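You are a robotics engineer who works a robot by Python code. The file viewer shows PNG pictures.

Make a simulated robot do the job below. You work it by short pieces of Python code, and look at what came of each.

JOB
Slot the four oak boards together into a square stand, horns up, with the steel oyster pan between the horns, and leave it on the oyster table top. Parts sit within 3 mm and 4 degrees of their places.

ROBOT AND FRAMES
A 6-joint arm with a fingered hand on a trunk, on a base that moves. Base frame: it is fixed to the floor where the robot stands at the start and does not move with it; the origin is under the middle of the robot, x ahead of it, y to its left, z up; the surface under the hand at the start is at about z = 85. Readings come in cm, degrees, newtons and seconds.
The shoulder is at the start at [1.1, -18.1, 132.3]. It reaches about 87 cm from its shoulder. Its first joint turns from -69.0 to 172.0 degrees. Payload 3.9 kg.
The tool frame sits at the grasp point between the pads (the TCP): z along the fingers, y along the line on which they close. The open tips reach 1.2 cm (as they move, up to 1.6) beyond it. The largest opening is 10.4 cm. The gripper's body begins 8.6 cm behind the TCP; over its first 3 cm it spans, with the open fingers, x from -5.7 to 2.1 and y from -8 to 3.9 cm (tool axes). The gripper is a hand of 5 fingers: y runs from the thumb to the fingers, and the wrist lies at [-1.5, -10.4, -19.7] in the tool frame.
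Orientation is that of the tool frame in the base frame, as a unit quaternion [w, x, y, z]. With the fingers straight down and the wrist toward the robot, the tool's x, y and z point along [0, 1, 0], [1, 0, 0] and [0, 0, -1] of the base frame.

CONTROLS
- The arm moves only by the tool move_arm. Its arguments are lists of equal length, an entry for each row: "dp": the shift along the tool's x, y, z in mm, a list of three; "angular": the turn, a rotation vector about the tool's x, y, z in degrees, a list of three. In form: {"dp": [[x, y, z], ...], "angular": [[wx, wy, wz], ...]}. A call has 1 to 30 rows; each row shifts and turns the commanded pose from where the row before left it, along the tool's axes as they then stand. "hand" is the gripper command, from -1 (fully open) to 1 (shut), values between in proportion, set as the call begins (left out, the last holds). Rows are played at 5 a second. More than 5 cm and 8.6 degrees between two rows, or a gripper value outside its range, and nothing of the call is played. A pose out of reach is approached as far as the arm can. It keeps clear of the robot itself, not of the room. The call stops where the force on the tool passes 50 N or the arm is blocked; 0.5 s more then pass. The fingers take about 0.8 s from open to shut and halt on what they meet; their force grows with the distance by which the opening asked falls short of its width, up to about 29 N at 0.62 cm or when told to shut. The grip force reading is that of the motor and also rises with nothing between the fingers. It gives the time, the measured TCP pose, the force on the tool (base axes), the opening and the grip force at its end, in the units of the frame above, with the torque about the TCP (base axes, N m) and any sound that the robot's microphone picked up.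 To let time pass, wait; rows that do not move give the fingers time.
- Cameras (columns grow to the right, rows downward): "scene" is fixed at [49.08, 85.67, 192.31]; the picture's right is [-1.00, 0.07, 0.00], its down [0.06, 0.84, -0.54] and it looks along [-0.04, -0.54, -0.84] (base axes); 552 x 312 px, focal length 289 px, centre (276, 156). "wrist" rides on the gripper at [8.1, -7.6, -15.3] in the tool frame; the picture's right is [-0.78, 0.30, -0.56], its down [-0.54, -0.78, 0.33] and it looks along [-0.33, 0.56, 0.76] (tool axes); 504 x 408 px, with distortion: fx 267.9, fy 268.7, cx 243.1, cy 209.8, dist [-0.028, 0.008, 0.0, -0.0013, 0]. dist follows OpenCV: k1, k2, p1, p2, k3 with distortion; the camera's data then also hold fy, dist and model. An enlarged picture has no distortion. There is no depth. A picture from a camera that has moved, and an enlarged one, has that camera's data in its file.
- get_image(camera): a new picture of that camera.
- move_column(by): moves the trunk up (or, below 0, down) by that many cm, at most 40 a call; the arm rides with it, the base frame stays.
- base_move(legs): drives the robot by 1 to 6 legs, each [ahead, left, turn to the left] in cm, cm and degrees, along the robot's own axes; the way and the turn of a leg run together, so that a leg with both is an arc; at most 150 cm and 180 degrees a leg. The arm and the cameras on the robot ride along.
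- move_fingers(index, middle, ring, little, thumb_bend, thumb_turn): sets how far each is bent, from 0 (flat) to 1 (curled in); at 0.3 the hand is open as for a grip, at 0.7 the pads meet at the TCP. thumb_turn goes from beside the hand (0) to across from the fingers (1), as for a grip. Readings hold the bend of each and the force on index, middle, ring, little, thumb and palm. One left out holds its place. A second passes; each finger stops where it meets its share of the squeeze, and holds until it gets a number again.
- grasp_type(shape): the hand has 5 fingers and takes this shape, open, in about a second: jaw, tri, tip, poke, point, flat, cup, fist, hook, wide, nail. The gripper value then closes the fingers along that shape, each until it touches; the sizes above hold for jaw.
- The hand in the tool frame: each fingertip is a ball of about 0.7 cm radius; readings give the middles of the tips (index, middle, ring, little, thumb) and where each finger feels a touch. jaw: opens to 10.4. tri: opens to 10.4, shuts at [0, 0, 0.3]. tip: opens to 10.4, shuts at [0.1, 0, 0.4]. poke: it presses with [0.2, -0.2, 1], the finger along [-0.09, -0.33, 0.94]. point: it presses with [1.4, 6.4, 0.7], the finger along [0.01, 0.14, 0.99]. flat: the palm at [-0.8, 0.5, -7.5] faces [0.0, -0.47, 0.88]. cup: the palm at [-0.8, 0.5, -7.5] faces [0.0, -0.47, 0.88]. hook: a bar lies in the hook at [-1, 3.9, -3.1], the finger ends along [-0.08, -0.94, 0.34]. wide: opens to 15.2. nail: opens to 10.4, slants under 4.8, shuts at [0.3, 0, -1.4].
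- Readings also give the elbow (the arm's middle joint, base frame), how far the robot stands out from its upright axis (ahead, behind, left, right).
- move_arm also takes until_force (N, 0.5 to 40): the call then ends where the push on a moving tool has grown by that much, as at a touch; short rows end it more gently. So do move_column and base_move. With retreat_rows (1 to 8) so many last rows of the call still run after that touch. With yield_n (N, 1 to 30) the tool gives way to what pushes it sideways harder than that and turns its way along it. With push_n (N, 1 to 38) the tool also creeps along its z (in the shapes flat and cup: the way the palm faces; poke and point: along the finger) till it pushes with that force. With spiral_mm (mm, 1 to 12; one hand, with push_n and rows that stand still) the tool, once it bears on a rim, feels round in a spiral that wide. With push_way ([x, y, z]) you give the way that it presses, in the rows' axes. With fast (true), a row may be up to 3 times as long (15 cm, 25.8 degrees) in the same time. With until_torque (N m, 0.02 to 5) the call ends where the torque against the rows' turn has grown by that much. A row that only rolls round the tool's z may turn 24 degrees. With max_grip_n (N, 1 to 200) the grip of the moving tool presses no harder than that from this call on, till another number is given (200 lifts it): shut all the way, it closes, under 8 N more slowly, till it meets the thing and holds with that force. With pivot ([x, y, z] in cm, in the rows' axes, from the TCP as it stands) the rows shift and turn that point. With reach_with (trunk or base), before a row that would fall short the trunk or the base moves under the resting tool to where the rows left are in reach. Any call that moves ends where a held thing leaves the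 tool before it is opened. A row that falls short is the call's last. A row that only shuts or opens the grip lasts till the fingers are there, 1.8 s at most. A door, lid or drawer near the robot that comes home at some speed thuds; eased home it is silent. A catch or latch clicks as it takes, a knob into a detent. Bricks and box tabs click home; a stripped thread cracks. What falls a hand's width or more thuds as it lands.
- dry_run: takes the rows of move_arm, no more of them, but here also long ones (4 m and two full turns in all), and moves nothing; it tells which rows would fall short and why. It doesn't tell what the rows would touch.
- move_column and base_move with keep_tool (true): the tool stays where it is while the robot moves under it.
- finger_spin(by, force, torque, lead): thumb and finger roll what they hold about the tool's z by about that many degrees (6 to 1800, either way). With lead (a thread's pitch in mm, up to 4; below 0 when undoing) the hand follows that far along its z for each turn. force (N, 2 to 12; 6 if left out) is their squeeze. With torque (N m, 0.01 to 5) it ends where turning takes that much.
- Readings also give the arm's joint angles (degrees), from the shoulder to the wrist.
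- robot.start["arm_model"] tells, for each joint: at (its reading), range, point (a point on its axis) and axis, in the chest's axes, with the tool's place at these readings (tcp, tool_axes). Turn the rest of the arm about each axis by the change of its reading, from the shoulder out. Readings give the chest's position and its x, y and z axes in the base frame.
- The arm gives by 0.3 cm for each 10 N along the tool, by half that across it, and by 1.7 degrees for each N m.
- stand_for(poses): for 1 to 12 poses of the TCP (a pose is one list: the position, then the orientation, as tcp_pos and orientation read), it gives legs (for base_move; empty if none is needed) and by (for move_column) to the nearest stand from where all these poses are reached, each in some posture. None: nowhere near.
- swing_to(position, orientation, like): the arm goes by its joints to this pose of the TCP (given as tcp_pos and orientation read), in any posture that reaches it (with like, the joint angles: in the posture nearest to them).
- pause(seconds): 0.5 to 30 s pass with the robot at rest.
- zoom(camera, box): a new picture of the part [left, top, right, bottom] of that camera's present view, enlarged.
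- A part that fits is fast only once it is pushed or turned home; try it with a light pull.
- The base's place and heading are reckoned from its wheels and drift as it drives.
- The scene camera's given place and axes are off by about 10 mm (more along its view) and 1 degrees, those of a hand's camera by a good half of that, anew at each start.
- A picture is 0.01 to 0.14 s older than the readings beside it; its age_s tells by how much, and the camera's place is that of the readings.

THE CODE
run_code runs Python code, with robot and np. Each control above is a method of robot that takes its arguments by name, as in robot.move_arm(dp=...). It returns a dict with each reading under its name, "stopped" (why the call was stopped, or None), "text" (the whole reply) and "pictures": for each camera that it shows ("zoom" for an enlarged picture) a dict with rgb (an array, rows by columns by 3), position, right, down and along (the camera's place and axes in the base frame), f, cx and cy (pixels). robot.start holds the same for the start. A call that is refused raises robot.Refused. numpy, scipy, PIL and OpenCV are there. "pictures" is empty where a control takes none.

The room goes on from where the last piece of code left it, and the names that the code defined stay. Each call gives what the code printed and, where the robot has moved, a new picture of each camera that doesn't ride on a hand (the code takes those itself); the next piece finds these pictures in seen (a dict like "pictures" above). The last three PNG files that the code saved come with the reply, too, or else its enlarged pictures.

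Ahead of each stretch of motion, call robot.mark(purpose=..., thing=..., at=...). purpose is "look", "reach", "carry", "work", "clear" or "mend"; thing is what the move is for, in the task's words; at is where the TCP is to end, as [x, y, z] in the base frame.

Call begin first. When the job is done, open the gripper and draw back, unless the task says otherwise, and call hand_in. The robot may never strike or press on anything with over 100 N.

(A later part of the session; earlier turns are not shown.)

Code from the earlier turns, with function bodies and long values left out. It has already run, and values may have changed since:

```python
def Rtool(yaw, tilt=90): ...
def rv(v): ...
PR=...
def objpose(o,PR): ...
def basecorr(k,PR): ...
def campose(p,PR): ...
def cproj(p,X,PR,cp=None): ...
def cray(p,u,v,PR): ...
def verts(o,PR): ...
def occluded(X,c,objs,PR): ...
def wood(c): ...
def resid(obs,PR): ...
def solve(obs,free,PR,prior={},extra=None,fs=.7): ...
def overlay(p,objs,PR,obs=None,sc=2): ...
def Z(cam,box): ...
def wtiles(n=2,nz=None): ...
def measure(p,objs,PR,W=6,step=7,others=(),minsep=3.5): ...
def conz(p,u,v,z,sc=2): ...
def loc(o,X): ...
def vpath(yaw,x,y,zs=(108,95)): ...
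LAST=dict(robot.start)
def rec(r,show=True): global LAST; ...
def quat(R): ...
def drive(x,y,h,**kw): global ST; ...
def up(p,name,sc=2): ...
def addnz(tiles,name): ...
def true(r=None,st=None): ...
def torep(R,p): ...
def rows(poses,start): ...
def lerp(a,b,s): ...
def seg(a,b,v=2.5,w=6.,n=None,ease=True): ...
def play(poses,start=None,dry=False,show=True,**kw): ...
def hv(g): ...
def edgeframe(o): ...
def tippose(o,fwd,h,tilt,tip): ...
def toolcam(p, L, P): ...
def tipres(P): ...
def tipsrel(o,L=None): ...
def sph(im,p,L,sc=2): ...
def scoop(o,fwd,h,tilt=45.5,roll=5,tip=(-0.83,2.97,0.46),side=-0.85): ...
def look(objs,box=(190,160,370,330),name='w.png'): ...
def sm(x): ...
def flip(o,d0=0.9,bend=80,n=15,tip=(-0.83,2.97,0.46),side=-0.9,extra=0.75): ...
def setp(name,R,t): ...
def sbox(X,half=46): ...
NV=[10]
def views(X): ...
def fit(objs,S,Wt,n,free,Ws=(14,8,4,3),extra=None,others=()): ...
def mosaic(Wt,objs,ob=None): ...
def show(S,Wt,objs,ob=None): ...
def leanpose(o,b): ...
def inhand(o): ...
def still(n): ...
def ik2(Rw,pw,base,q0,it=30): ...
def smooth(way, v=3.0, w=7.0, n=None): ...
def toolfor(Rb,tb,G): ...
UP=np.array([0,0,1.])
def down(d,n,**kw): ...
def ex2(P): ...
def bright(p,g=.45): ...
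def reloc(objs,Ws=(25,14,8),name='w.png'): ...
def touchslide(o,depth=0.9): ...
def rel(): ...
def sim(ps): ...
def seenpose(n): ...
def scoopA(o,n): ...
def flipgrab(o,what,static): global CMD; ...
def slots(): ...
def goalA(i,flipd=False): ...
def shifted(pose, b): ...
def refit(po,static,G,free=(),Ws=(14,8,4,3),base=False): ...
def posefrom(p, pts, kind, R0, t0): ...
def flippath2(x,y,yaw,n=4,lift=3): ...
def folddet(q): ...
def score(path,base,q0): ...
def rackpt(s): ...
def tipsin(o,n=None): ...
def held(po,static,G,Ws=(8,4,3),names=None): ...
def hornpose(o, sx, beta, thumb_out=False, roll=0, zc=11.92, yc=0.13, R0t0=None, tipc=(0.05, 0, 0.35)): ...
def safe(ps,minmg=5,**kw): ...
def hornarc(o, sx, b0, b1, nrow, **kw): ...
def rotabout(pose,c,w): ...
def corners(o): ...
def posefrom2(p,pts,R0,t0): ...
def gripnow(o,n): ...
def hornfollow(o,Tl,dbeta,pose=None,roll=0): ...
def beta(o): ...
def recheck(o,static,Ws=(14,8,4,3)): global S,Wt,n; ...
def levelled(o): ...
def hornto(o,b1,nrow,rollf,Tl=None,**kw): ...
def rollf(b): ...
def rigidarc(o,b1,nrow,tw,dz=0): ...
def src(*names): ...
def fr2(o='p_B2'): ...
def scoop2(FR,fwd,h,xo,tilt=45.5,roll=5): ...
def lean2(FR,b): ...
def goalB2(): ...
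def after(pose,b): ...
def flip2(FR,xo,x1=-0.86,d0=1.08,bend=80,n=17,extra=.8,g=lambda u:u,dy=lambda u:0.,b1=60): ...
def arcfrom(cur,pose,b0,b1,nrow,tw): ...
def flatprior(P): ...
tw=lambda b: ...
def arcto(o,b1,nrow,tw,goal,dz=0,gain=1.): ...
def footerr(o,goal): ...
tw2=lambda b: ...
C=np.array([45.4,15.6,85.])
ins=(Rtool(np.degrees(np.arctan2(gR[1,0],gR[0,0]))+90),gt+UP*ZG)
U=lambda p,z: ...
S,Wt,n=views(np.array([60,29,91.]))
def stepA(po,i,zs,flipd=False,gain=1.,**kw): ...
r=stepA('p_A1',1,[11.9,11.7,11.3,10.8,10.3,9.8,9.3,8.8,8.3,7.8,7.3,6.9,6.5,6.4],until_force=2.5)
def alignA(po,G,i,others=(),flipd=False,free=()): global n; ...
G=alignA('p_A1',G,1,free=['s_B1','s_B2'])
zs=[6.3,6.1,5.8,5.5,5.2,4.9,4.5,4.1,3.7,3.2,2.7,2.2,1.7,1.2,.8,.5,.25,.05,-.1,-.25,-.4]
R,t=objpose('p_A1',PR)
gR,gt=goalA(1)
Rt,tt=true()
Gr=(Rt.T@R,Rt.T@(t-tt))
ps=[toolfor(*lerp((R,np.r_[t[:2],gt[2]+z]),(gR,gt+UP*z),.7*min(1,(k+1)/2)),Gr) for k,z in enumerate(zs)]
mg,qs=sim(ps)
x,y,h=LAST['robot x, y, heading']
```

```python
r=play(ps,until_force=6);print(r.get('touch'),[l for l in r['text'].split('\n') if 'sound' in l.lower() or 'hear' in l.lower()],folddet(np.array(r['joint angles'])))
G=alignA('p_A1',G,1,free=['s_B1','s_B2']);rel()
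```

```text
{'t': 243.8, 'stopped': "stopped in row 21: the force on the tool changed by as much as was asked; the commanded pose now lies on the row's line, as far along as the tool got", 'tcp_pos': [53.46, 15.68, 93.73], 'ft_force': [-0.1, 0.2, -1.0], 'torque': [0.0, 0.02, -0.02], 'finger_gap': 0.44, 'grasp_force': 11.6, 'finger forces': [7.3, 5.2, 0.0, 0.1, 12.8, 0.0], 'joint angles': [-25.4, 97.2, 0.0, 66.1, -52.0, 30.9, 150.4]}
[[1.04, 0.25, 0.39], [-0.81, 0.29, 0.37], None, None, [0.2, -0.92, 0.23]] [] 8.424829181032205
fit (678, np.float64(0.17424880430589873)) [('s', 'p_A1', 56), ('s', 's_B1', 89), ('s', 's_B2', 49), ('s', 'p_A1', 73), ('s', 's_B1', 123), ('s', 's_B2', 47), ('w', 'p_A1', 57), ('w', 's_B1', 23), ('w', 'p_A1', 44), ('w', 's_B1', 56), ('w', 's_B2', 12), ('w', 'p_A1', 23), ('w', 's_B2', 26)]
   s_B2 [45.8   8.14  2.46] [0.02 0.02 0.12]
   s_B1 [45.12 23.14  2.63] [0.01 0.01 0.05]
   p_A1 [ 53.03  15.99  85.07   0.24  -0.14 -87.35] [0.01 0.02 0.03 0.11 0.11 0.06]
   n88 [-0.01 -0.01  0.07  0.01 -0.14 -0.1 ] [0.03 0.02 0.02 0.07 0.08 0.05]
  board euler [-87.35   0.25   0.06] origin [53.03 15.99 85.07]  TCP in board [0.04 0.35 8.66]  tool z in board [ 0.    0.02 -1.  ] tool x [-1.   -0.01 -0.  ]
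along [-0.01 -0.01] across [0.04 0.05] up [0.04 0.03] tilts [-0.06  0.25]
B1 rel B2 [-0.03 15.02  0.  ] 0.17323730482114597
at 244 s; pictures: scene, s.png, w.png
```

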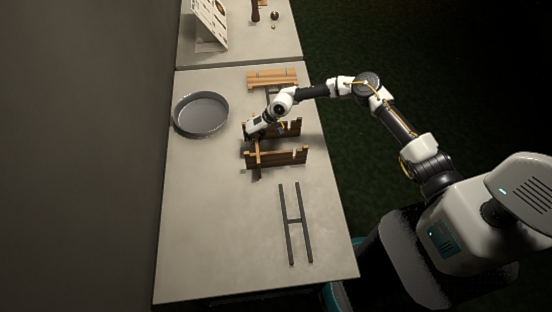

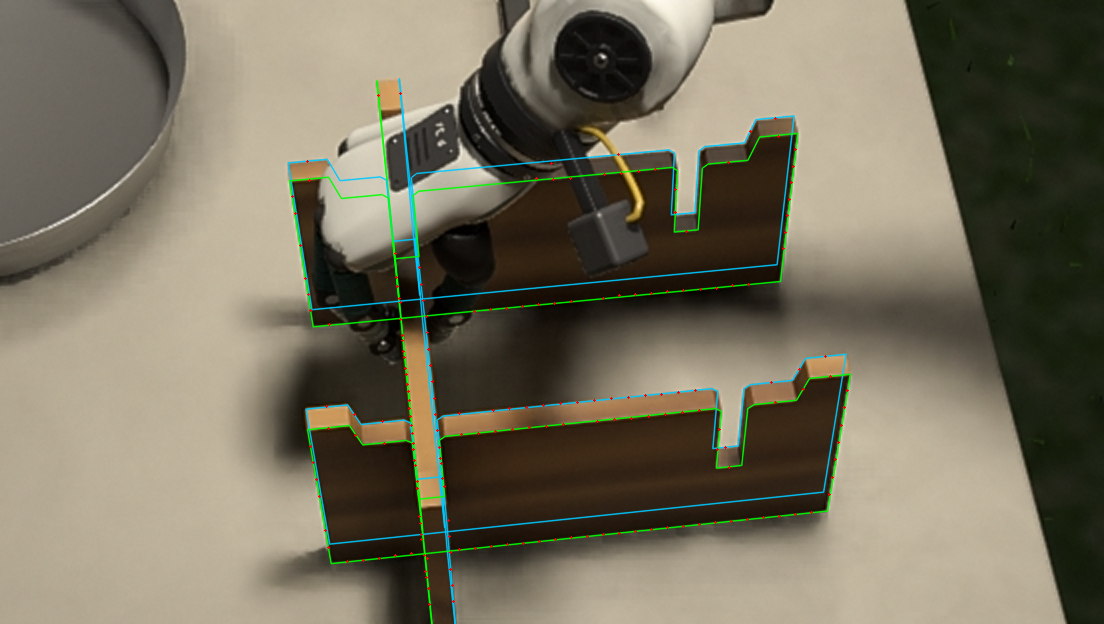

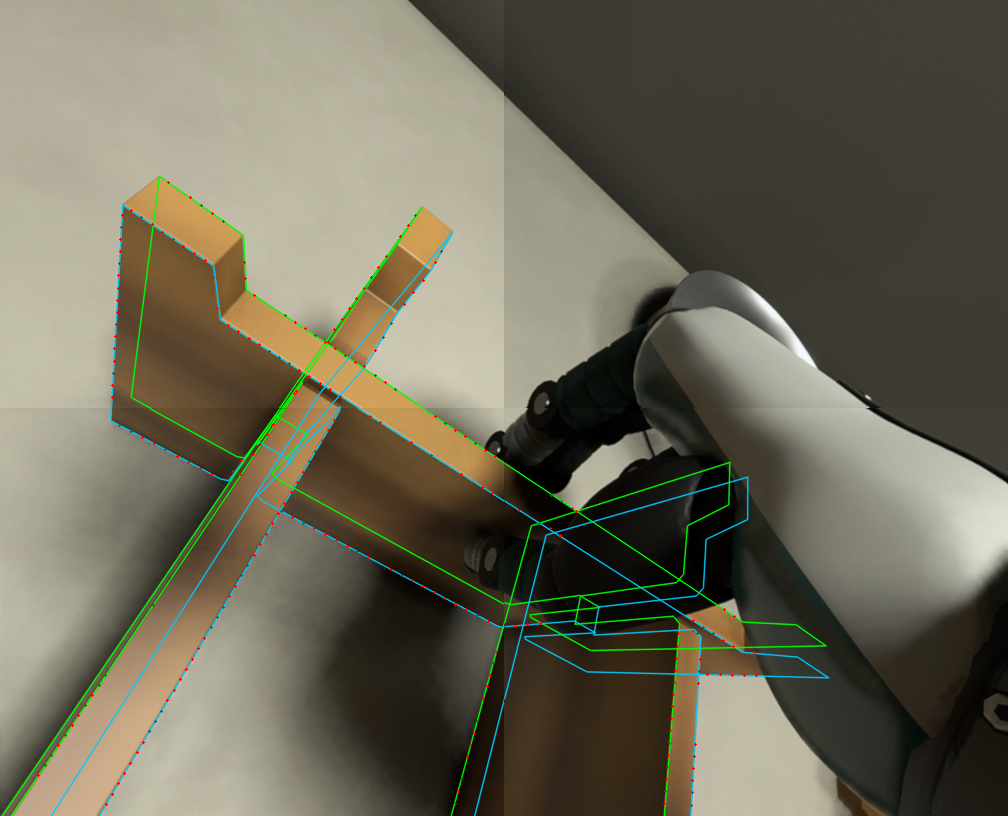

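```python
PR['s_A1']=np.array([53.03,15.99,-87.35])
o='f_A2';print(edgeframe(o))
tp=(-0.86,2.9,0.44)
sp_=[scoop(o,-1.1,2.2,tilt=60,roll=2),scoop(o,-.35,.74,tilt=57,roll=2,tip=tp),scoop(o,.85,.82,tip=tp)]+flip(o,side=-0.8,tip=tp)[1::2]
last=sp_[-1];sp_=[U(sp_[0],12)]+sp_+[U(last,6),U(last,12)]
rp=[torep(*p) for p in sp_];res=[]
for bx in(-2,-6):
  for by in (5,10,15,20,25):
    for h in (0,7,14,21):
        mg,qs=score(rp,(bx,by,h,-12),[-20,110,0,100,-20,60,70]);res.append((round(mg,1),bx,by,h,qs[1].round().tolist(),qs[-1].round().tolist()))
res.sort(reverse=True)
for x in res[:10]: print(x)
gR,gt=goalA(0,True);print(gt);ins2=(Rtool(182.6),gt+UP*9.0)
rp=[torep(*U(ins2,z)) for z in(14.5,10,5,0)];res=[]
for bx in(-3,-7):
  for by in (10,17,24,31,38,45):
    for h in (10,20,30,40,50):
        mg,qs=score(rp,(bx,by,h,-12),[-29,125,0,100,-45,78,25]);res.append((round(mg,1),bx,by,h,qs[0].round().tolist(),qs[-1].round().tolist()))
res.sort(reverse=True)
for x in res[:10]: print(x)
```

```text
(array([ 43.25, -23.88,  85.2 ]), array([ 0.04, -1.  ,  0.  ]), np.float64(2.5656884635974513))
(np.float64(18.8), -6, 10, 14, [-39.0, 118.0, 0.0, 87.0, -50.0, 47.0, 92.0], [-25.0, 110.0, 0.0, 50.0, -25.0, 96.0, 63.0])
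(np.float64(13.4), -2, 15, 7, [-40.0, 121.0, 0.0, 87.0, -47.0, 46.0, 84.0], [-37.0, 117.0, 0.0, 44.0, -16.0, 100.0, 53.0])
(np.float64(11.6), -6, 5, 14, [-41.0, 126.0, 0.0, 92.0, -46.0, 41.0, 96.0], [-18.0, 109.0, 0.0, 62.0, -29.0, 90.0, 71.0])
(np.float64(10.9), -2, 10, 7, [-42.0, 127.0, 0.0, 93.0, -45.0, 41.0, 90.0], [-27.0, 115.0, 0.0, 59.0, -22.0, 92.0, 62.0])
(np.float64(6.9), -6, 15, 14, [-36.0, 112.0, 0.0, 81.0, -53.0, 52.0, 86.0], [-41.0, 113.0, 0.0, 32.0, -14.0, 105.0, 51.0])
(np.float64(6.7), -6, 10, 7, [-48.0, 134.0, 0.0, 85.0, -32.0, 41.0, 81.0], [-41.0, 123.0, 0.0, 48.0, -8.0, 94.0, 56.0])
(np.float64(2.7), -2, 15, 0, [-49.0, 136.0, 0.0, 85.0, -30.0, 41.0, 74.0], [-50.0, 129.0, 0.0, 40.0, -2.0, 100.0, 48.0])
(np.float64(1.8), -2, 5, 7, [-44.0, 135.0, 0.0, 98.0, -40.0, 35.0, 94.0], [-22.0, 115.0, 0.0, 70.0, -24.0, 85.0, 69.0])
(np.float64(-1.2), -6, 5, 7, [-48.0, 140.0, 0.0, 90.0, -28.0, 36.0, 85.0], [-34.0, 124.0, 0.0, 61.0, -11.0, 86.0, 62.0])
(np.float64(-1.8), -2, 10, 0, [-48.0, 141.0, 0.0, 91.0, -27.0, 36.0, 79.0], [-40.0, 128.0, 0.0, 56.0, -7.0, 90.0, 55.0])
[37.96 15.3  85.03]
(np.float64(21.9), -3, 10, 50, [-13.0, 125.0, 0.0, 108.0, -28.0, 84.0, 54.0], [-35.0, 124.0, 0.0, 108.0, -32.0, 64.0, 45.0])
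(np.float64(20.5), -7, 10, 50, [-17.0, 127.0, 0.0, 99.0, -27.0, 87.0, 48.0], [-38.0, 126.0, 0.0, 100.0, -29.0, 69.0, 40.0])
(np.float64(16.3), -3, 38, 20, [-17.0, 129.0, 0.0, 98.0, -39.0, 99.0, 22.0], [-38.0, 129.0, 0.0, 98.0, -42.0, 78.0, 18.0])
(np.float64(16.0), -3, 17, 40, [-16.0, 131.0, 0.0, 108.0, -27.0, 85.0, 44.0], [-37.0, 130.0, 0.0, 108.0, -31.0, 65.0, 37.0])
(np.float64(15.9), -7, 31, 30, [-17.0, 125.0, 0.0, 95.0, -38.0, 99.0, 30.0], [-37.0, 124.0, 0.0, 96.0, -40.0, 79.0, 24.0])
(np.float64(15.3), -3, 31, 30, [-9.0, 119.0, 0.0, 104.0, -42.0, 100.0, 38.0], [-32.0, 118.0, 0.0, 104.0, -47.0, 79.0, 32.0])
(np.float64(14.8), -7, 24, 40, [-9.0, 115.0, 0.0, 100.0, -41.0, 100.0, 45.0], [-31.0, 114.0, 0.0, 100.0, -45.0, 80.0, 37.0])
(np.float64(13.8), -7, 17, 40, [-20.0, 133.0, 0.0, 99.0, -25.0, 88.0, 38.0], [-40.0, 132.0, 0.0, 100.0, -27.0, 69.0, 31.0])
(np.float64(13.4), -3, 24, 40, [-1.0, 108.0, 0.0, 108.0, -44.0, 101.0, 55.0], [-25.0, 107.0, 0.0, 108.0, -53.0, 81.0, 46.0])
(np.float64(12.1), -7, 38, 20, [-24.0, 135.0, 0.0, 88.0, -35.0, 99.0, 14.0], [-43.0, 134.0, 0.0, 89.0, -35.0, 80.0, 11.0])
at 244 s; pictures: none, as the robot has not moved
```

```python
B=(-4,12.5,11)
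pre=scoop(o,-1.1,2.2,tilt=60,roll=2);hi=(lerp(pre,(Rtool(92.6,90),pre[1]),.3)[0],pre[1]+[0,4,13.5]);sp=shifted(hi,B);print(pre[1],sp[1])
mg,qs=score([torep(*p) for p in [hi]+sp_[1:]],(*B,-12),[-20,110,0,100,-20,60,70]);print(mg)
cur=true();w1=U(cur,4.6)
w2=(lerp(cur,sp,.22)[0],np.array([53.5,19,102.]))
tr=[U(cur,z) for z in(.5,1.6,3.1,4.4)]+smooth([w1,w2,sp],v=3,w=7.5)
mg,qs=sim(tr);print(len(tr),mg,[round(folddet(q)) for q in qs],play(tr,dry=True)[:30]);print(np.array([p[1] for p in tr]).round(1))
```

```text
[ 43.26 -25.12  89.25] [ 43.12  33.7  102.75]
17.21876991197184
21 15.21083237474066 [10, 9, 8, 8, 9, 10, 12, 14, 16, 17, 18, 19, 20, 20, 20, 20, 20, 20, 20, 19, 19] every row is in reach
fingerti
[[ 53.3  15.9  94.2]
 [ 53.3  15.9  95.3]
 [ 53.3  15.9  96.8]
 [ 53.3  15.9  98.1]
 [ 53.4  16.4  99. ]
 [ 53.5  16.9  99.9]
 [ 53.5  17.5 100.9]
 [ 53.5  18.3 101.7]
 [ 53.5  19.3 102. ]
 [ 53.3  20.3 102.2]
 [ 53.   21.5 102.3]
 [ 52.4  22.7 102.4]
 [ 51.7  24.  102.5]
 [ 50.7  25.4 102.6]
 [ 49.7  26.8 102.6]
 [ 48.5  28.1 102.7]
 [ 47.3  29.5 102.7]
 [ 46.1  30.7 102.7]
 [ 45.   31.9 102.7]
 [ 43.9  32.9 102.7]
 [ 43.1  33.7 102.8]]
at 244 s; pictures: scene
```

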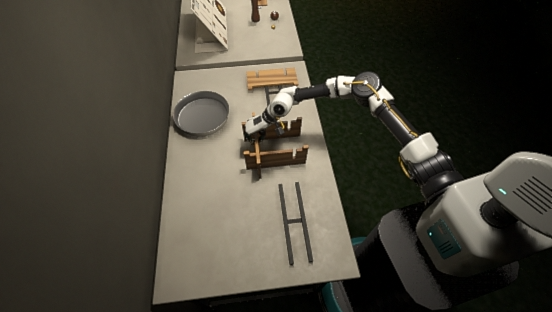

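```python
cur=true();w1=U(cur,4.4);w2=(Rtool(26),np.array([54.,16.2,102.2]))
tr=[U(cur,z) for z in(.5,1.6,3.1,4.4)]+seg(w1,w2,n=4,ease=False)
mg,qs=sim(tr);print(mg,[round(folddet(q)) for q in qs])
robot.mark(purpose='clear',thing='let go of the slotted oak board',at=w2[1].round(1).tolist())
r=rec(robot.move_arm(**still(3),hand=hv(4.3)));assert r['finger_gap']>3.5
r=safe(tr);assert not r['stopped']
S=[Z('scene',sbox(C+[0,0,8],66))];NV[0]+=1;n='n%d'%NV[0];Wt=wtiles(2);addnz(Wt,n)
ob=fit(['s_A1','s_B1','s_B2'],S,Wt,n,['s_A1','s_B1','s_B2'],Ws=(6,4,3));show(S,Wt,['s_A1','s_B1','s_B2'],ob);rel()
robot.mark(purpose='reach',thing='last oak board (slots down) on its rack',at=pre[1].round(1).tolist())
r=drive(*B);assert not r['stopped']
cur=true();print(cur[1])
for s,dz in((.5,3),(.6,4),(.7,3)):
    m=lerp(cur,pre,s);tr=smooth([cur,(m[0],m[1]+[0,1,dz]),pre],v=3,w=7.5);mg,qs=sim(tr);print(len(tr),mg,[round(folddet(q)) for q in qs],play(tr,dry=True)[:22])
```

```text
15.21083237474066 [10, 9, 8, 8, 10, 12, 14, 16]
{'t': 245.6, 'stopped': None, 'tcp_pos': [53.47, 15.77, 93.64], 'ft_force': [-0.6, 0.4, -0.9], 'torque': [-0.01, 0.0, -0.01], 'finger_gap': 4.31, 'grasp_force': 0.1, 'finger forces': [0.0, 0.0, 0.0, 0.1, 0.0, 0.0], 'joint angles': [-25.1, 97.0, 0.0, 66.3, -52.6, 30.9, 150.7]}
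{'t': 248.1, 'stopped': None, 'tcp_pos': [54.14, 16.03, 102.3], 'ft_force': [-0.5, -0.1, 0.4], 'torque': [-0.02, 0.0, -0.01], 'finger_gap': 4.31, 'grasp_force': 0.1, 'finger forces': [0.1, 0.0, 0.0, 0.0, 0.0, 0.0], 'joint angles': [-28.6, 106.3, 0.0, 55.9, -24.3, 50.8, 115.1]}
fit (418, np.float64(0.20421516372449355)) [('s', 's_A1', 67), ('s', 's_B1', 82), ('s', 's_B2', 67), ('w', 's_A1', 23), ('w', 's_B1', 8), ('w', 's_A1', 63), ('w', 's_B1', 55), ('w', 's_B2', 25), ('w', 's_A1', 26), ('w', 's_B2', 2)]
   s_B2 [45.81  8.16  2.41] [0.03 0.02 0.14]
   s_B1 [45.13 23.15  2.61] [0.03 0.01 0.09]
   s_A1 [ 52.99  15.99 -87.3 ] [0.01 0.03 0.08]
   n89 [-0.06 -0.05  0.12  0.1   0.01 -0.04] [0.03 0.03 0.03 0.07 0.06 0.07]
B1 rel B2 [-0.05 15.    0.  ] 0.19458592466212998
{'t': 252.5, 'stopped': None, 'tcp_pos': [53.98, -38.42, 102.33], 'ft_force': [-0.4, -0.5, -0.1], 'torque': [0.0, 0.02, -0.03], 'finger_gap': 4.31, 'grasp_force': 0.1, 'finger forces': [0.0, 0.0, 0.0, 0.0, 0.0, 0.0], 'joint angles': [-28.3, 106.3, 0.0, 56.1, -24.7, 50.8, 115.4]}
base [-3.62, 13.3, 11.3]
[ 53.82 -38.15 102.33]
13 29.422683809852373 [15, 15, 15, 15, 15, 15, 15, 15, 16, 16, 16, 17, 17] every row is in reach

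13 29.422235009290375 [15, 15, 15, 15, 15, 15, 15, 15, 16, 16, 16, 17, 17] every row is in reach

13 29.42256009325865 [15, 15, 15, 15, 15, 15, 15, 15, 16, 16, 16, 17, 17] every row is in reach
at 252 s; pictures: scene, s.png, w.png
```

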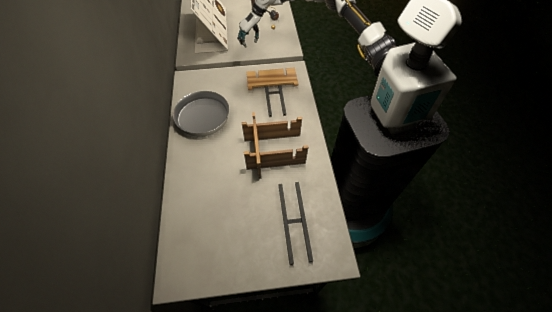

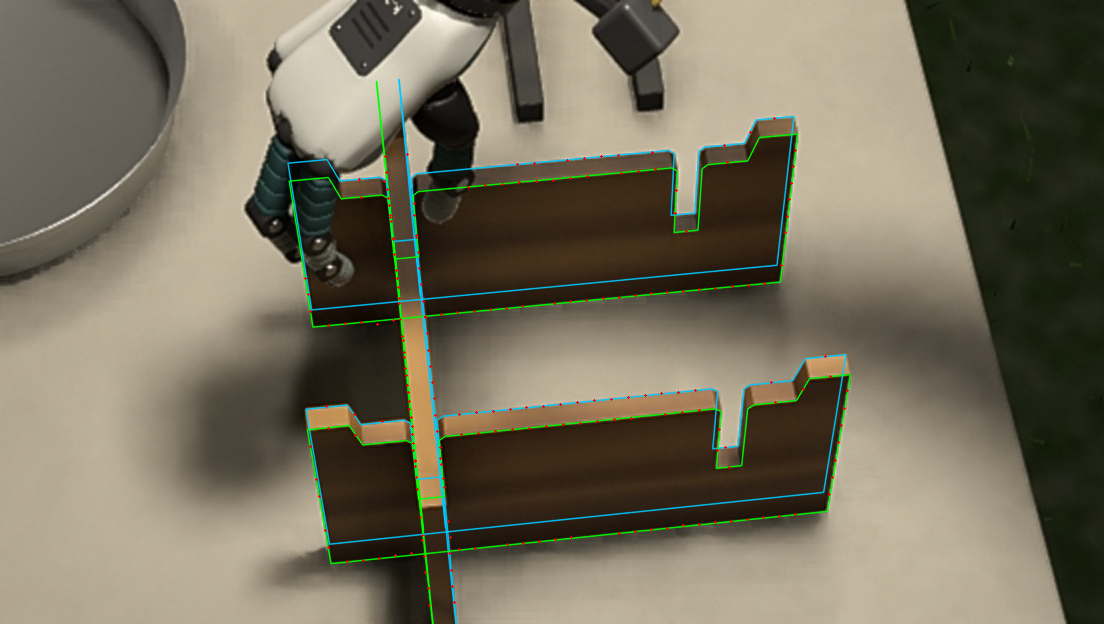

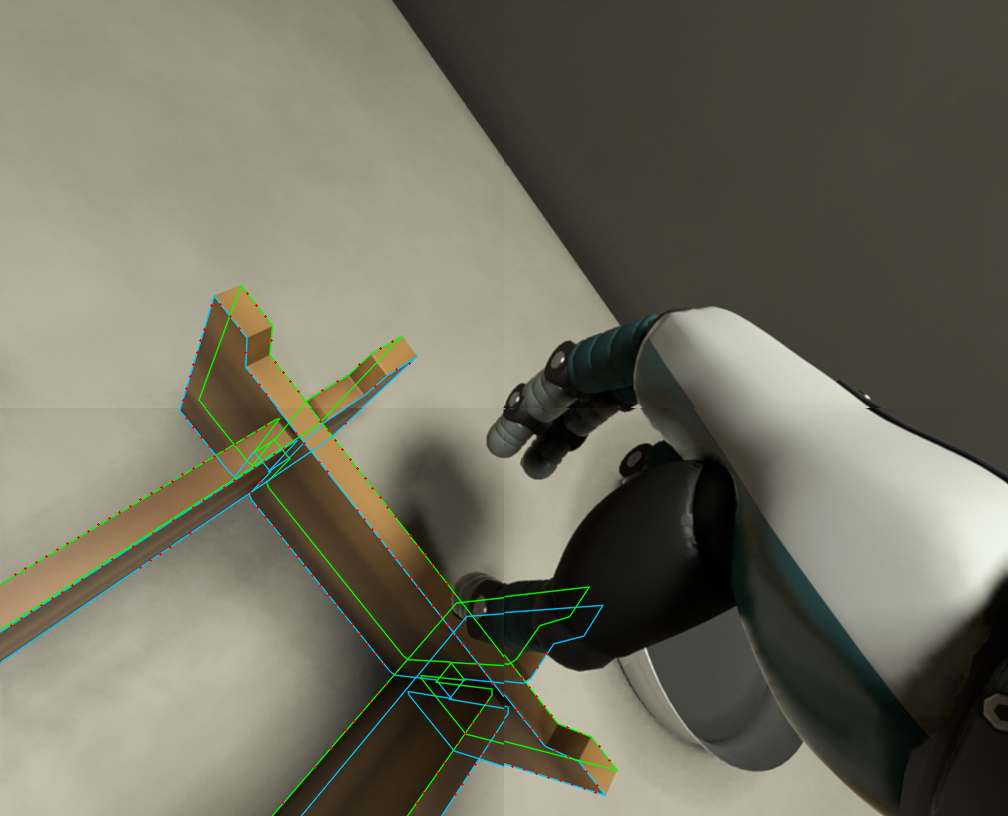

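```python
ob,n=reloc(['f_A2'],Ws=(25,14,8))
cur=true();pre=scoop(o,-1.3,2.6,tilt=60,roll=2,tip=tp)
m=lerp(cur,pre,.6);tr=smooth([cur,(m[0],np.array([46,-27.,97])),(lerp(cur,pre,.93)[0],pre[1]+[.2,0,2.8]),pre],v=3,w=7.5);print(len(tr));print(np.array([p[1]+p[0]@np.array(tp) for p in tr]).round(1))
assert sum(len(x[2]) for x in ob)>60
r=safe(tr)
ob,n=reloc(['f_A2'],Ws=(10,));print(tipsrel(o)[[0,1,4]])
```

```text
fit (83, np.float64(0.09537199401472662)) [('w', 'f_A2', 28), ('w', 'f_A2', 55)]
   b13 [-0.44 -0.2   0.03] [0.15 0.1  0.14]
   n90 [-0.   -0.    0.03  0.02 -0.02  0.  ] [0.08 0.08 0.04 0.11 0.11 0.12]
14
[[ 55.8 -36.8 101.5]
 [ 54.9 -35.1 101.1]
 [ 53.8 -33.1 100.4]
 [ 52.5 -31.1  99.7]
 [ 51.3 -29.1  98.8]
 [ 50.  -27.3  97.7]
 [ 48.8 -25.9  96.6]
 [ 47.7 -24.8  95.5]
 [ 46.6 -23.8  94.3]
 [ 45.5 -23.1  93. ]
 [ 44.8 -22.7  91.7]
 [ 44.4 -22.6  90.4]
 [ 44.2 -22.5  89. ]
 [ 44.  -22.5  87.8]]
{'t': 256.5, 'stopped': None, 'tcp_pos': [43.6, -24.8, 89.61], 'ft_force': [0.2, 0.7, 0.6], 'torque': [0.0, 0.01, -0.01], 'finger_gap': 4.31, 'grasp_force': 0.0, 'finger forces': [0.0, 0.0, 0.0, 0.0, 0.0, 0.1], 'joint angles': [-36.4, 116.6, 0.0, 88.0, -53.1, 48.6, 90.3]}
fit (174, np.float64(0.09814917684693114)) [('w', 'f_A2', 35), ('w', 'f_A2', 93), ('w', 'f_A2', 46)]
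   b13 [-0.61 -0.15  0.07] [0.12 0.09 0.13]
   n91 [-0.    0.    0.02  0.05  0.04  0.  ] [0.08 0.08 0.02 0.09 0.05 0.12]
[[ 1.07 -1.24  2.6 ]
 [-0.66 -1.25  2.67]
 [ 0.29  3.81  5.59]]
at 257 s; pictures: scene, w.png
```

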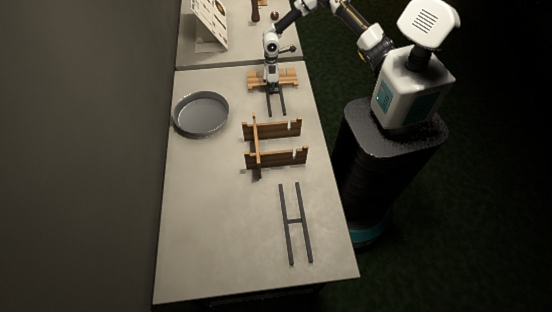

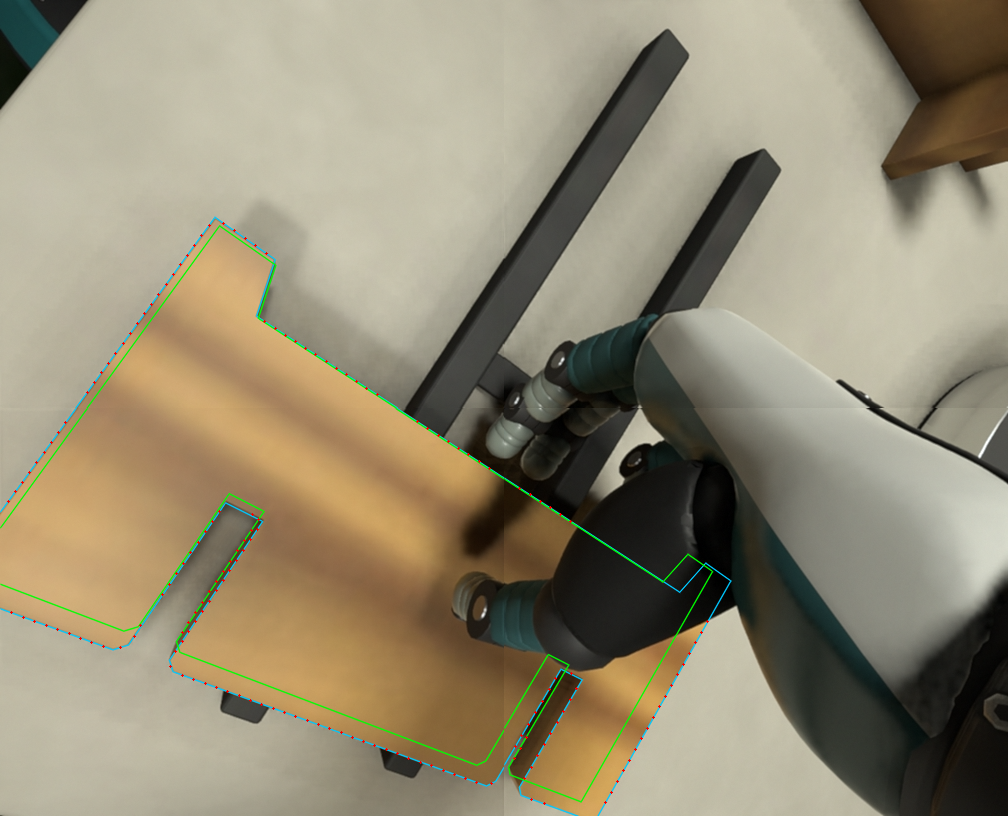

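```python
robot.mark(purpose='reach',thing='last oak board (slots down): fingers under its edge',at=scoop(o,.85,.82,tip=tp)[1].round(1).tolist())
scoopA(o,n)
setp('p_A2',*objpose('f_A2',PR));S,Wt,n=views(np.array([43.5,-28,88.]));ob=fit(['p_A2'],S,Wt,n,['p_A2'],Ws=(8,4,3));show(S,Wt,['p_A2'],ob);print(tipsin('p_A2',n)[[0,1,4]],objpose('f_A2',PR)[1])
```

```text
{'t': 259.2, 'stopped': None, 'tcp_pos': [43.86, -26.41, 88.24], 'ft_force': [0.0, 0.3, -0.5], 'torque': [0.04, -0.03, -0.01], 'finger_gap': 4.33, 'grasp_force': 0.0, 'finger forces': [0.2, 0.0, 0.1, 0.1, 0.0, 0.1], 'joint angles': [-40.8, 124.6, 0.0, 91.9, -70.3, 42.0, 110.9]}
None
[[ 0.73  0.93  0.65]
 [-0.99  0.93  0.81]
 [ 0.23  5.02  4.89]]
fit (281, np.float64(0.08137652936954964)) [('s', 'p_A2', 93), ('w', 'p_A2', 62), ('w', 'p_A2', 78), ('w', 'p_A2', 48)]
   p_A2 [ 43.75 -34.77  87.48 -90.06  -2.16   1.96] [0.02 0.06 0.05 0.13 0.14 0.07]
   n92 [ 0.12 -0.04  0.01 -0.   -0.05  0.04] [0.03 0.06 0.06 0.1  0.09 0.09]
[[-0.6   1.6   9.93]
 [ 1.12  1.44  9.93]
 [-0.1  -2.64  5.83]] [ 43.74 -34.85  87.4 ]
at 259 s; pictures: scene, s.png, w.png
```

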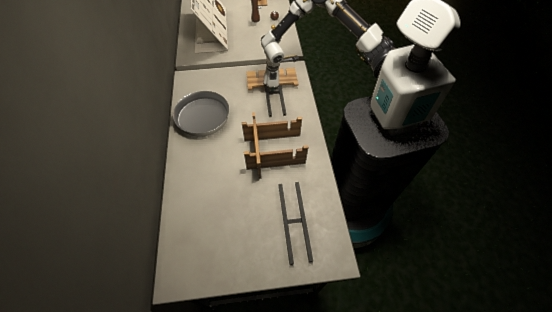

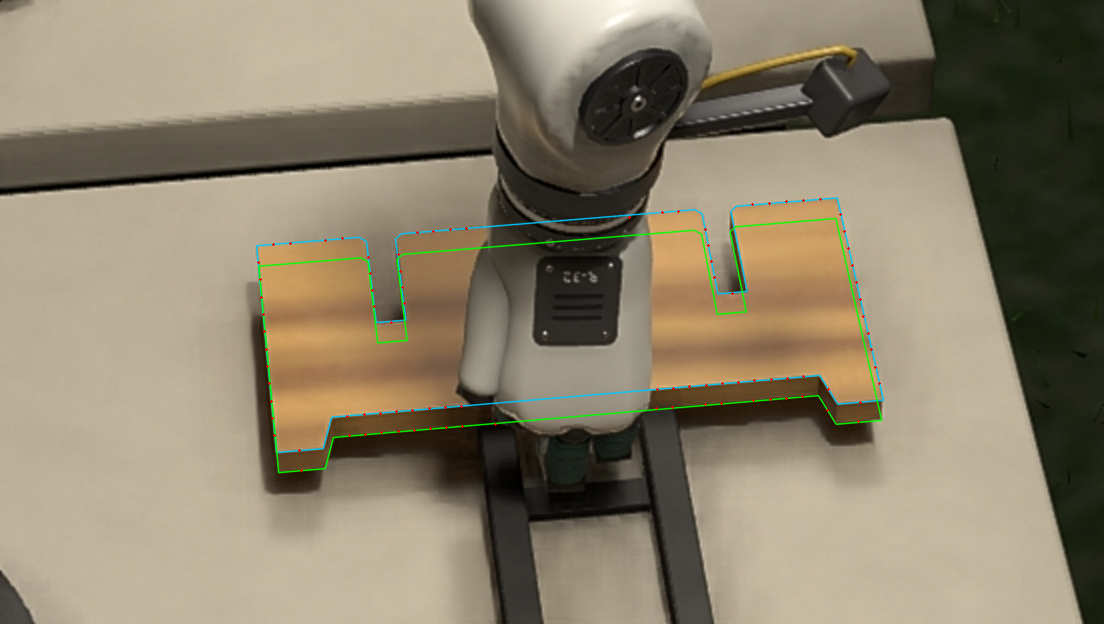

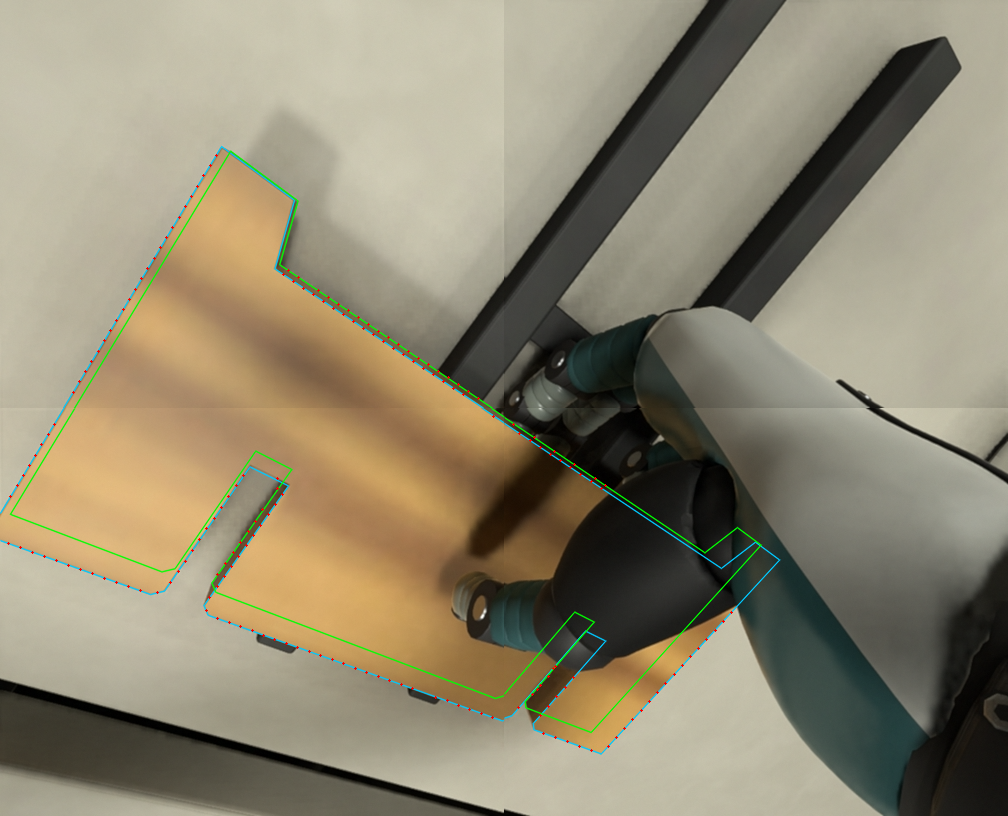

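```python
fp=flip(o,side=-0.8,tip=tp,extra=1.1,n=16)
robot.mark(purpose='work',thing='tip the last oak board upright',at=fp[-1][1].round(1).tolist())
r=safe(fp);print(r.get('touch'))
setp('p_A2',*leanpose(o,80));print('expected',PR['p_A2'])
S,Wt,n=views(PR['p_A2'][:3]+[0,0,6]);ob=fit(['p_A2'],S,Wt,n,['p_A2']);show(S,Wt,['p_A2'],ob);inhand('p_A2');print(tipsin('p_A2',n)[[0,1,4]])
```

```text
{'t': 263.5, 'stopped': None, 'tcp_pos': [44.16, -35.24, 95.47], 'ft_force': [0.2, 0.5, 0.0], 'torque': [0.03, 0.02, 0.03], 'finger_gap': 4.2, 'grasp_force': 0.0, 'finger forces': [0.1, 0.1, 0.0, 0.1, 0.0, 0.0], 'joint angles': [-47.3, 109.7, 0.0, 49.9, -12.1, 86.0, 47.3]}
None
expected [ 43.77 -35.46  86.9  -10.    -0.22   2.56]
fit (251, np.float64(0.07696809241860691)) [('s', 'p_A2', 107), ('w', 'p_A2', 80), ('w', 'p_A2', 37), ('w', 'p_A2', 27)]
   p_A2 [ 43.8  -35.72  86.87 -11.69  -0.37   2.96] [0.02 0.06 0.05 0.1  0.09 0.1 ]
   n93 [ 0.12 -0.05  0.04 -0.06 -0.08 -0.05] [0.03 0.06 0.05 0.09 0.09 0.1 ]
  board euler [  2.96 -11.7   -0.07] origin [ 43.8  -35.72  86.87]  TCP in board [-0.16 -1.41  8.49]  tool z in board [ 0.    0.2  -0.98] tool x [-1.    0.01 -0.  ]
[[-0.77  1.4   8.72]
 [ 0.88  1.39  8.7 ]
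 [-0.05 -4.34  7.59]]
at 263 s; pictures: scene, s.png, w.png
```

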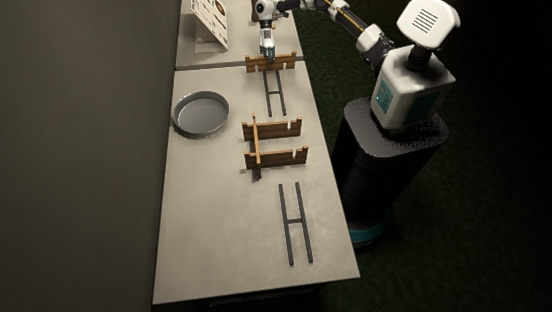

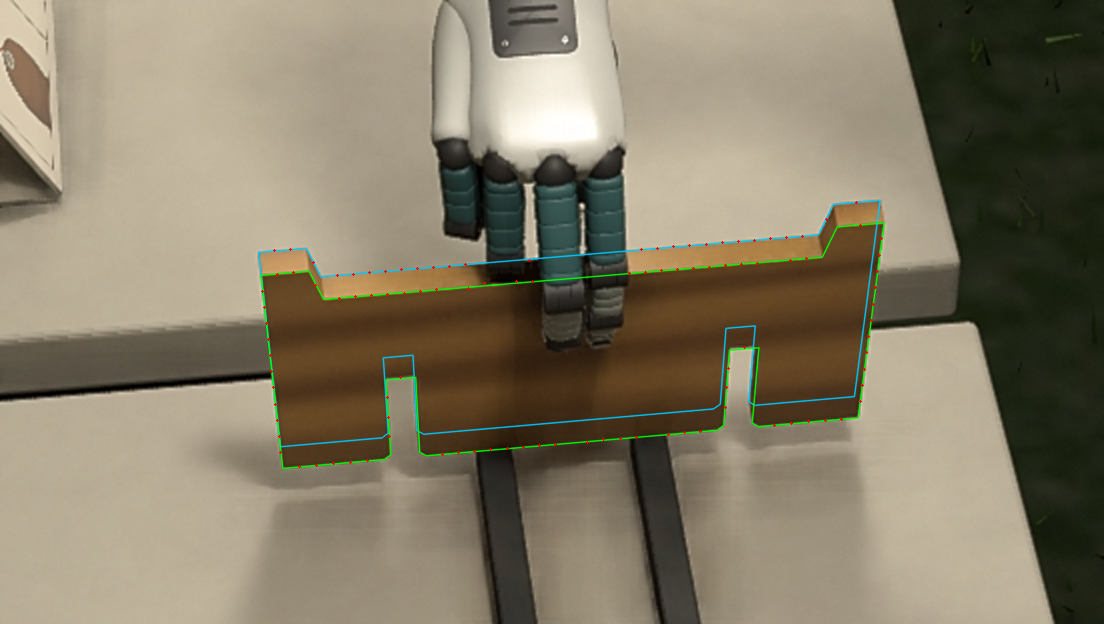

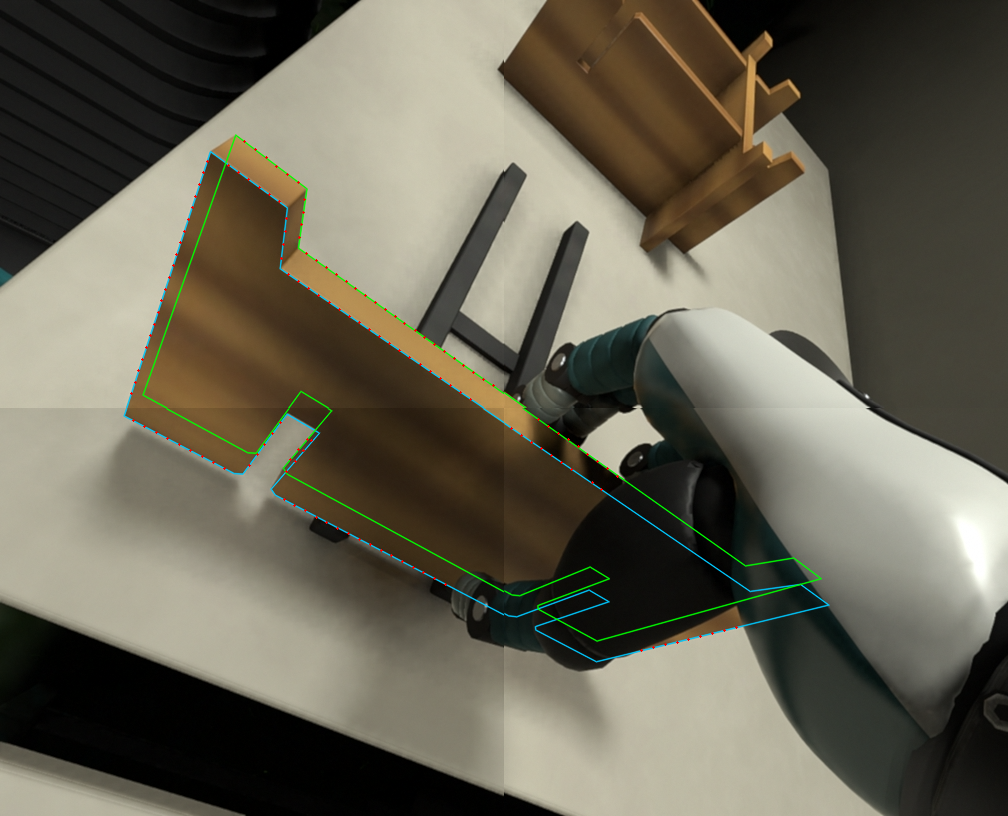

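```python
robot.mark(purpose='reach',thing='last oak board (slots down): pinch its top edge',at=true()[1].round(1).tolist())
r=rec(robot.move_arm(**still(5),hand=1,max_grip_n=12));print(r.get('touch'),r['fingertips'])
setp('p_A2',*leanpose(o,87))
S,Wt,n=views(PR['p_A2'][:3]+[0,0,6]);ob=fit(['p_A2'],S,Wt,n,['p_A2'],Ws=(25,14,8,4,3));show(S,Wt,['p_A2'],ob);G=inhand('p_A2');print(tipsin('p_A2',n)[[0,1,4]])
```

```text
{'t': 266.0, 'stopped': None, 'tcp_pos': [44.04, -35.21, 95.54], 'ft_force': [-0.8, -0.3, 0.6], 'torque': [-0.01, 0.02, -0.03], 'finger_gap': 0.74, 'grasp_force': 12.1, 'finger forces': [6.3, 4.6, 0.0, 0.0, 10.6, 0.0], 'joint angles': [-47.0, 109.7, 0.0, 50.1, -12.3, 86.0, 47.5]}
[[0.86, 0.18, 0.38], [-0.9, 0.28, 0.34], None, None, [-0.04, -1.04, 0.23]] [[0.82, 0.71, 0.36], [-0.92, 0.87, 0.24], [-2.51, -0.57, -6.42], [-3.68, -0.53, -6.85], [-0.05, -1.5, 0.33]]
fit (259, np.float64(0.12602911825864993)) [('s', 'p_A2', 113), ('w', 'p_A2', 53), ('w', 'p_A2', 54), ('w', 'p_A2', 39)]
   p_A2 [ 43.81 -35.67  86.81   1.23  -0.03   2.98] [0.02 0.06 0.05 0.11 0.09 0.1 ]
   n94 [ 0.04 -0.01 -0.03 -0.1  -0.01 -0.01] [0.03 0.06 0.05 0.1  0.09 0.1 ]
  board euler [ 2.98  1.23 -0.07] origin [ 43.81 -35.67  86.81]  TCP in board [-0.29  0.52  8.73]  tool z in board [ 0.   -0.02 -1.  ] tool x [-1.    0.01 -0.  ]
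[[-1.06  1.19  8.3 ]
 [ 0.68  1.33  8.42]
 [-0.21 -1.03  8.39]]
at 266 s; pictures: scene, s.png, w.png
```

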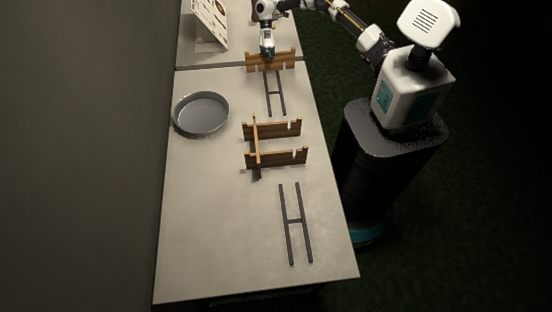

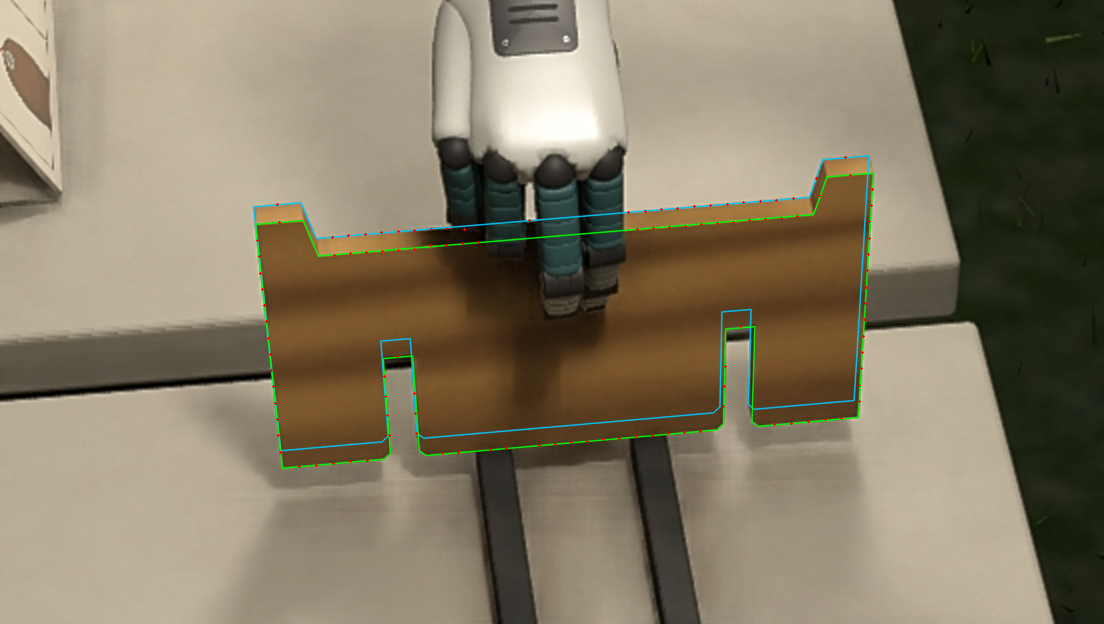

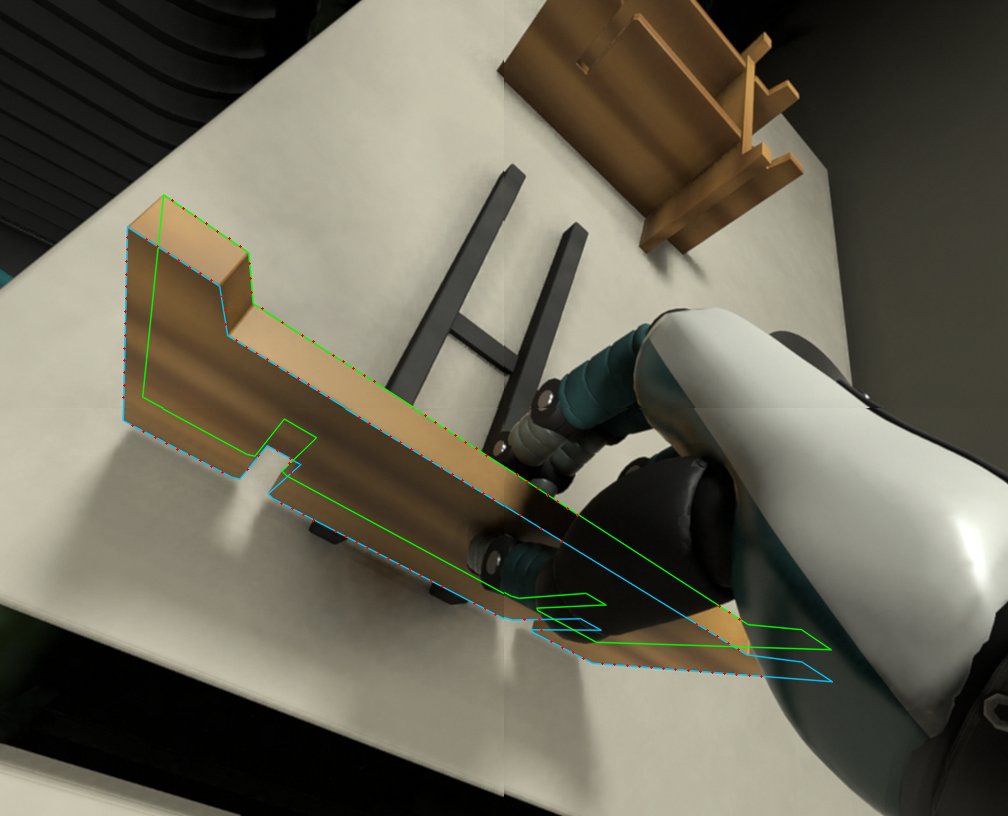

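```python
gR,gt=goalA(0,True);print(np.degrees(np.arctan2(gR[1,0],gR[0,0])),gt)
rp=[torep(*toolfor(gR,gt+UP*z,G)) for z in(14.8,10,5,0)]
for B in[(-3,38,20),(-4,35,23),(-5,33,25),(-3.5,33,24),(-3,30,26),(-3,34,22)]:
    mg,qs=score(rp,(*B,-12),[-29,125,0,100,-45,78,25]);print(B,round(mg,1),qs[0].round(),qs[-1].round(),[round(folddet(q)) for q in qs])
B=(-3.5,34,23.5)
cur=true();sp=shifted(toolfor(gR,gt+UP*14.8,G),B);print(sp[1])
for mx,my in((41,-27),(38,-27),(44,-25),(40,-22)):
    tr=smooth([U(cur,2),(cur[0],cur[1]+[0,2.5,7]),(lerp(cur,sp,.4)[0],np.array([mx,my,107.5])),sp],v=2.6,w=5.5);mg,qs=sim(tr);print(mx,my,len(tr),round(mg,1),[round(folddet(q)) for q in qs],play([U(cur,1)]+tr,dry=True)[:22])
```

```text
92.61340410632421 [37.97 15.33 85.03]
(-3, 38, 20) 17.2 [-16. 129.   0.  98. -40.  98.  23.] [-37. 128.   0.  99. -43.  77.  20.] [21, 20, 20, 20]
(-4, 35, 23) 18.0 [-17. 129.   0.  99. -38.  96.  26.] [-38. 128.   0.  99. -41.  76.  22.] [21, 20, 20, 20]
(-5, 33, 25) 17.2 [-17. 130.   0.  98. -36.  95.  27.] [-38. 129.   0.  99. -39.  75.  23.] [22, 21, 20, 21]
(-3.5, 33, 24) 16.8 [-16. 130.   0. 101. -36.  94.  28.] [-38. 129.   0. 102. -39.  73.  24.] [21, 20, 19, 20]
(-3, 30, 26) 15.4 [-16. 132.   0. 104. -33.  92.  31.] [-38. 131.   0. 104. -37.  71.  27.] [21, 19, 19, 20]
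(-3, 34, 22) 14.9 [-17. 132.   0. 101. -35.  94.  26.] [-38. 131.   0. 102. -38.  73.  22.] [22, 20, 20, 21]
[ 32.47 -14.03 108.56]
41 -27 22 13.8 [16, 16, 16, 16, 16, 17, 18, 19, 20, 21, 22, 23, 23, 23, 23, 23, 23, 22, 22, 21, 21, 21] every row is in reach

38 -27 22 11.4 [16, 16, 16, 16, 16, 16, 17, 17, 17, 17, 17, 17, 17, 18, 18, 18, 19, 19, 20, 20, 21, 21] every row is in reach

44 -25 22 15.7 [16, 16, 16, 16, 17, 18, 19, 21, 23, 24, 26, 27, 28, 28, 28, 28, 27, 25, 24, 23, 22, 21] every row is in reach

40 -22 22 17.7 [16, 16, 16, 16, 16, 17, 18, 19, 20, 21, 22, 22, 22, 23, 23, 23, 23, 22, 22, 22, 21, 21] every row is in reach
at 266 s; pictures: scene
```

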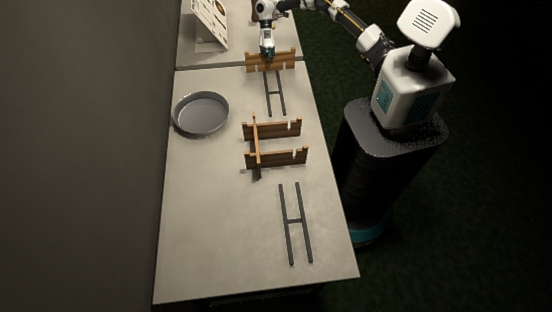

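```python
B=(-3.6,35,22.5)
robot.mark(purpose='carry',thing='last oak board (slots down) to the near slots',at=toolfor(gR,gt,G)[1].round(1).tolist())
cur=true();r=safe([U(cur,z) for z in(.25,.7,1.3,1.8,2.0,2.0)]);print(r.get('touch'),r['fingertips'])
G=held('p_A2',[],G)
```

```text
{'t': 267.4, 'stopped': None, 'tcp_pos': [44.04, -35.43, 97.51], 'ft_force': [0.2, 0.6, -1.5], 'torque': [0.04, -0.01, 0.01], 'finger_gap': 0.73, 'grasp_force': 12.0, 'finger forces': [5.7, 4.4, 0.0, 0.1, 10.2, 0.0], 'joint angles': [-42.9, 109.3, 0.0, 50.0, -15.2, 87.9, 49.8]}
[[0.84, 0.17, 0.41], [-0.89, 0.35, 0.23], None, None, [-0.01, -0.94, 0.31]] [[0.82, 0.71, 0.36], [-0.92, 0.87, 0.24], [-2.54, -0.53, -6.48], [-3.59, -0.59, -6.97], [-0.05, -1.5, 0.33]]
fit (261, np.float64(0.12832319435852924)) [('s', 'p_A2', 112), ('w', 'p_A2', 55), ('w', 'p_A2', 57), ('w', 'p_A2', 37)]
   p_A2 [ 43.83 -35.82  88.81  -0.12   0.38   3.82] [0.02 0.06 0.05 0.1  0.09 0.1 ]
   n95 [ 0.07 -0.08  0.04 -0.15 -0.06 -0.03] [0.03 0.06 0.05 0.1  0.09 0.1 ]
  board euler [ 3.82 -0.11  0.39] origin [ 43.83 -35.82  88.81]  TCP in board [-0.39  0.24  8.7 ]  tool z in board [ 0.01 -0.   -1.  ] tool x [-1.    0.03 -0.01]
  axes z comp [-0.01 -0.    1.  ] lowest 88.72
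[[-1.1   0.84  8.36]
 [ 0.64  0.95  8.5 ]
 [ 2.13 -0.47 15.25]
 [-0.29 -1.39  8.41]]
at 267 s; pictures: scene, s.png, w.png
```

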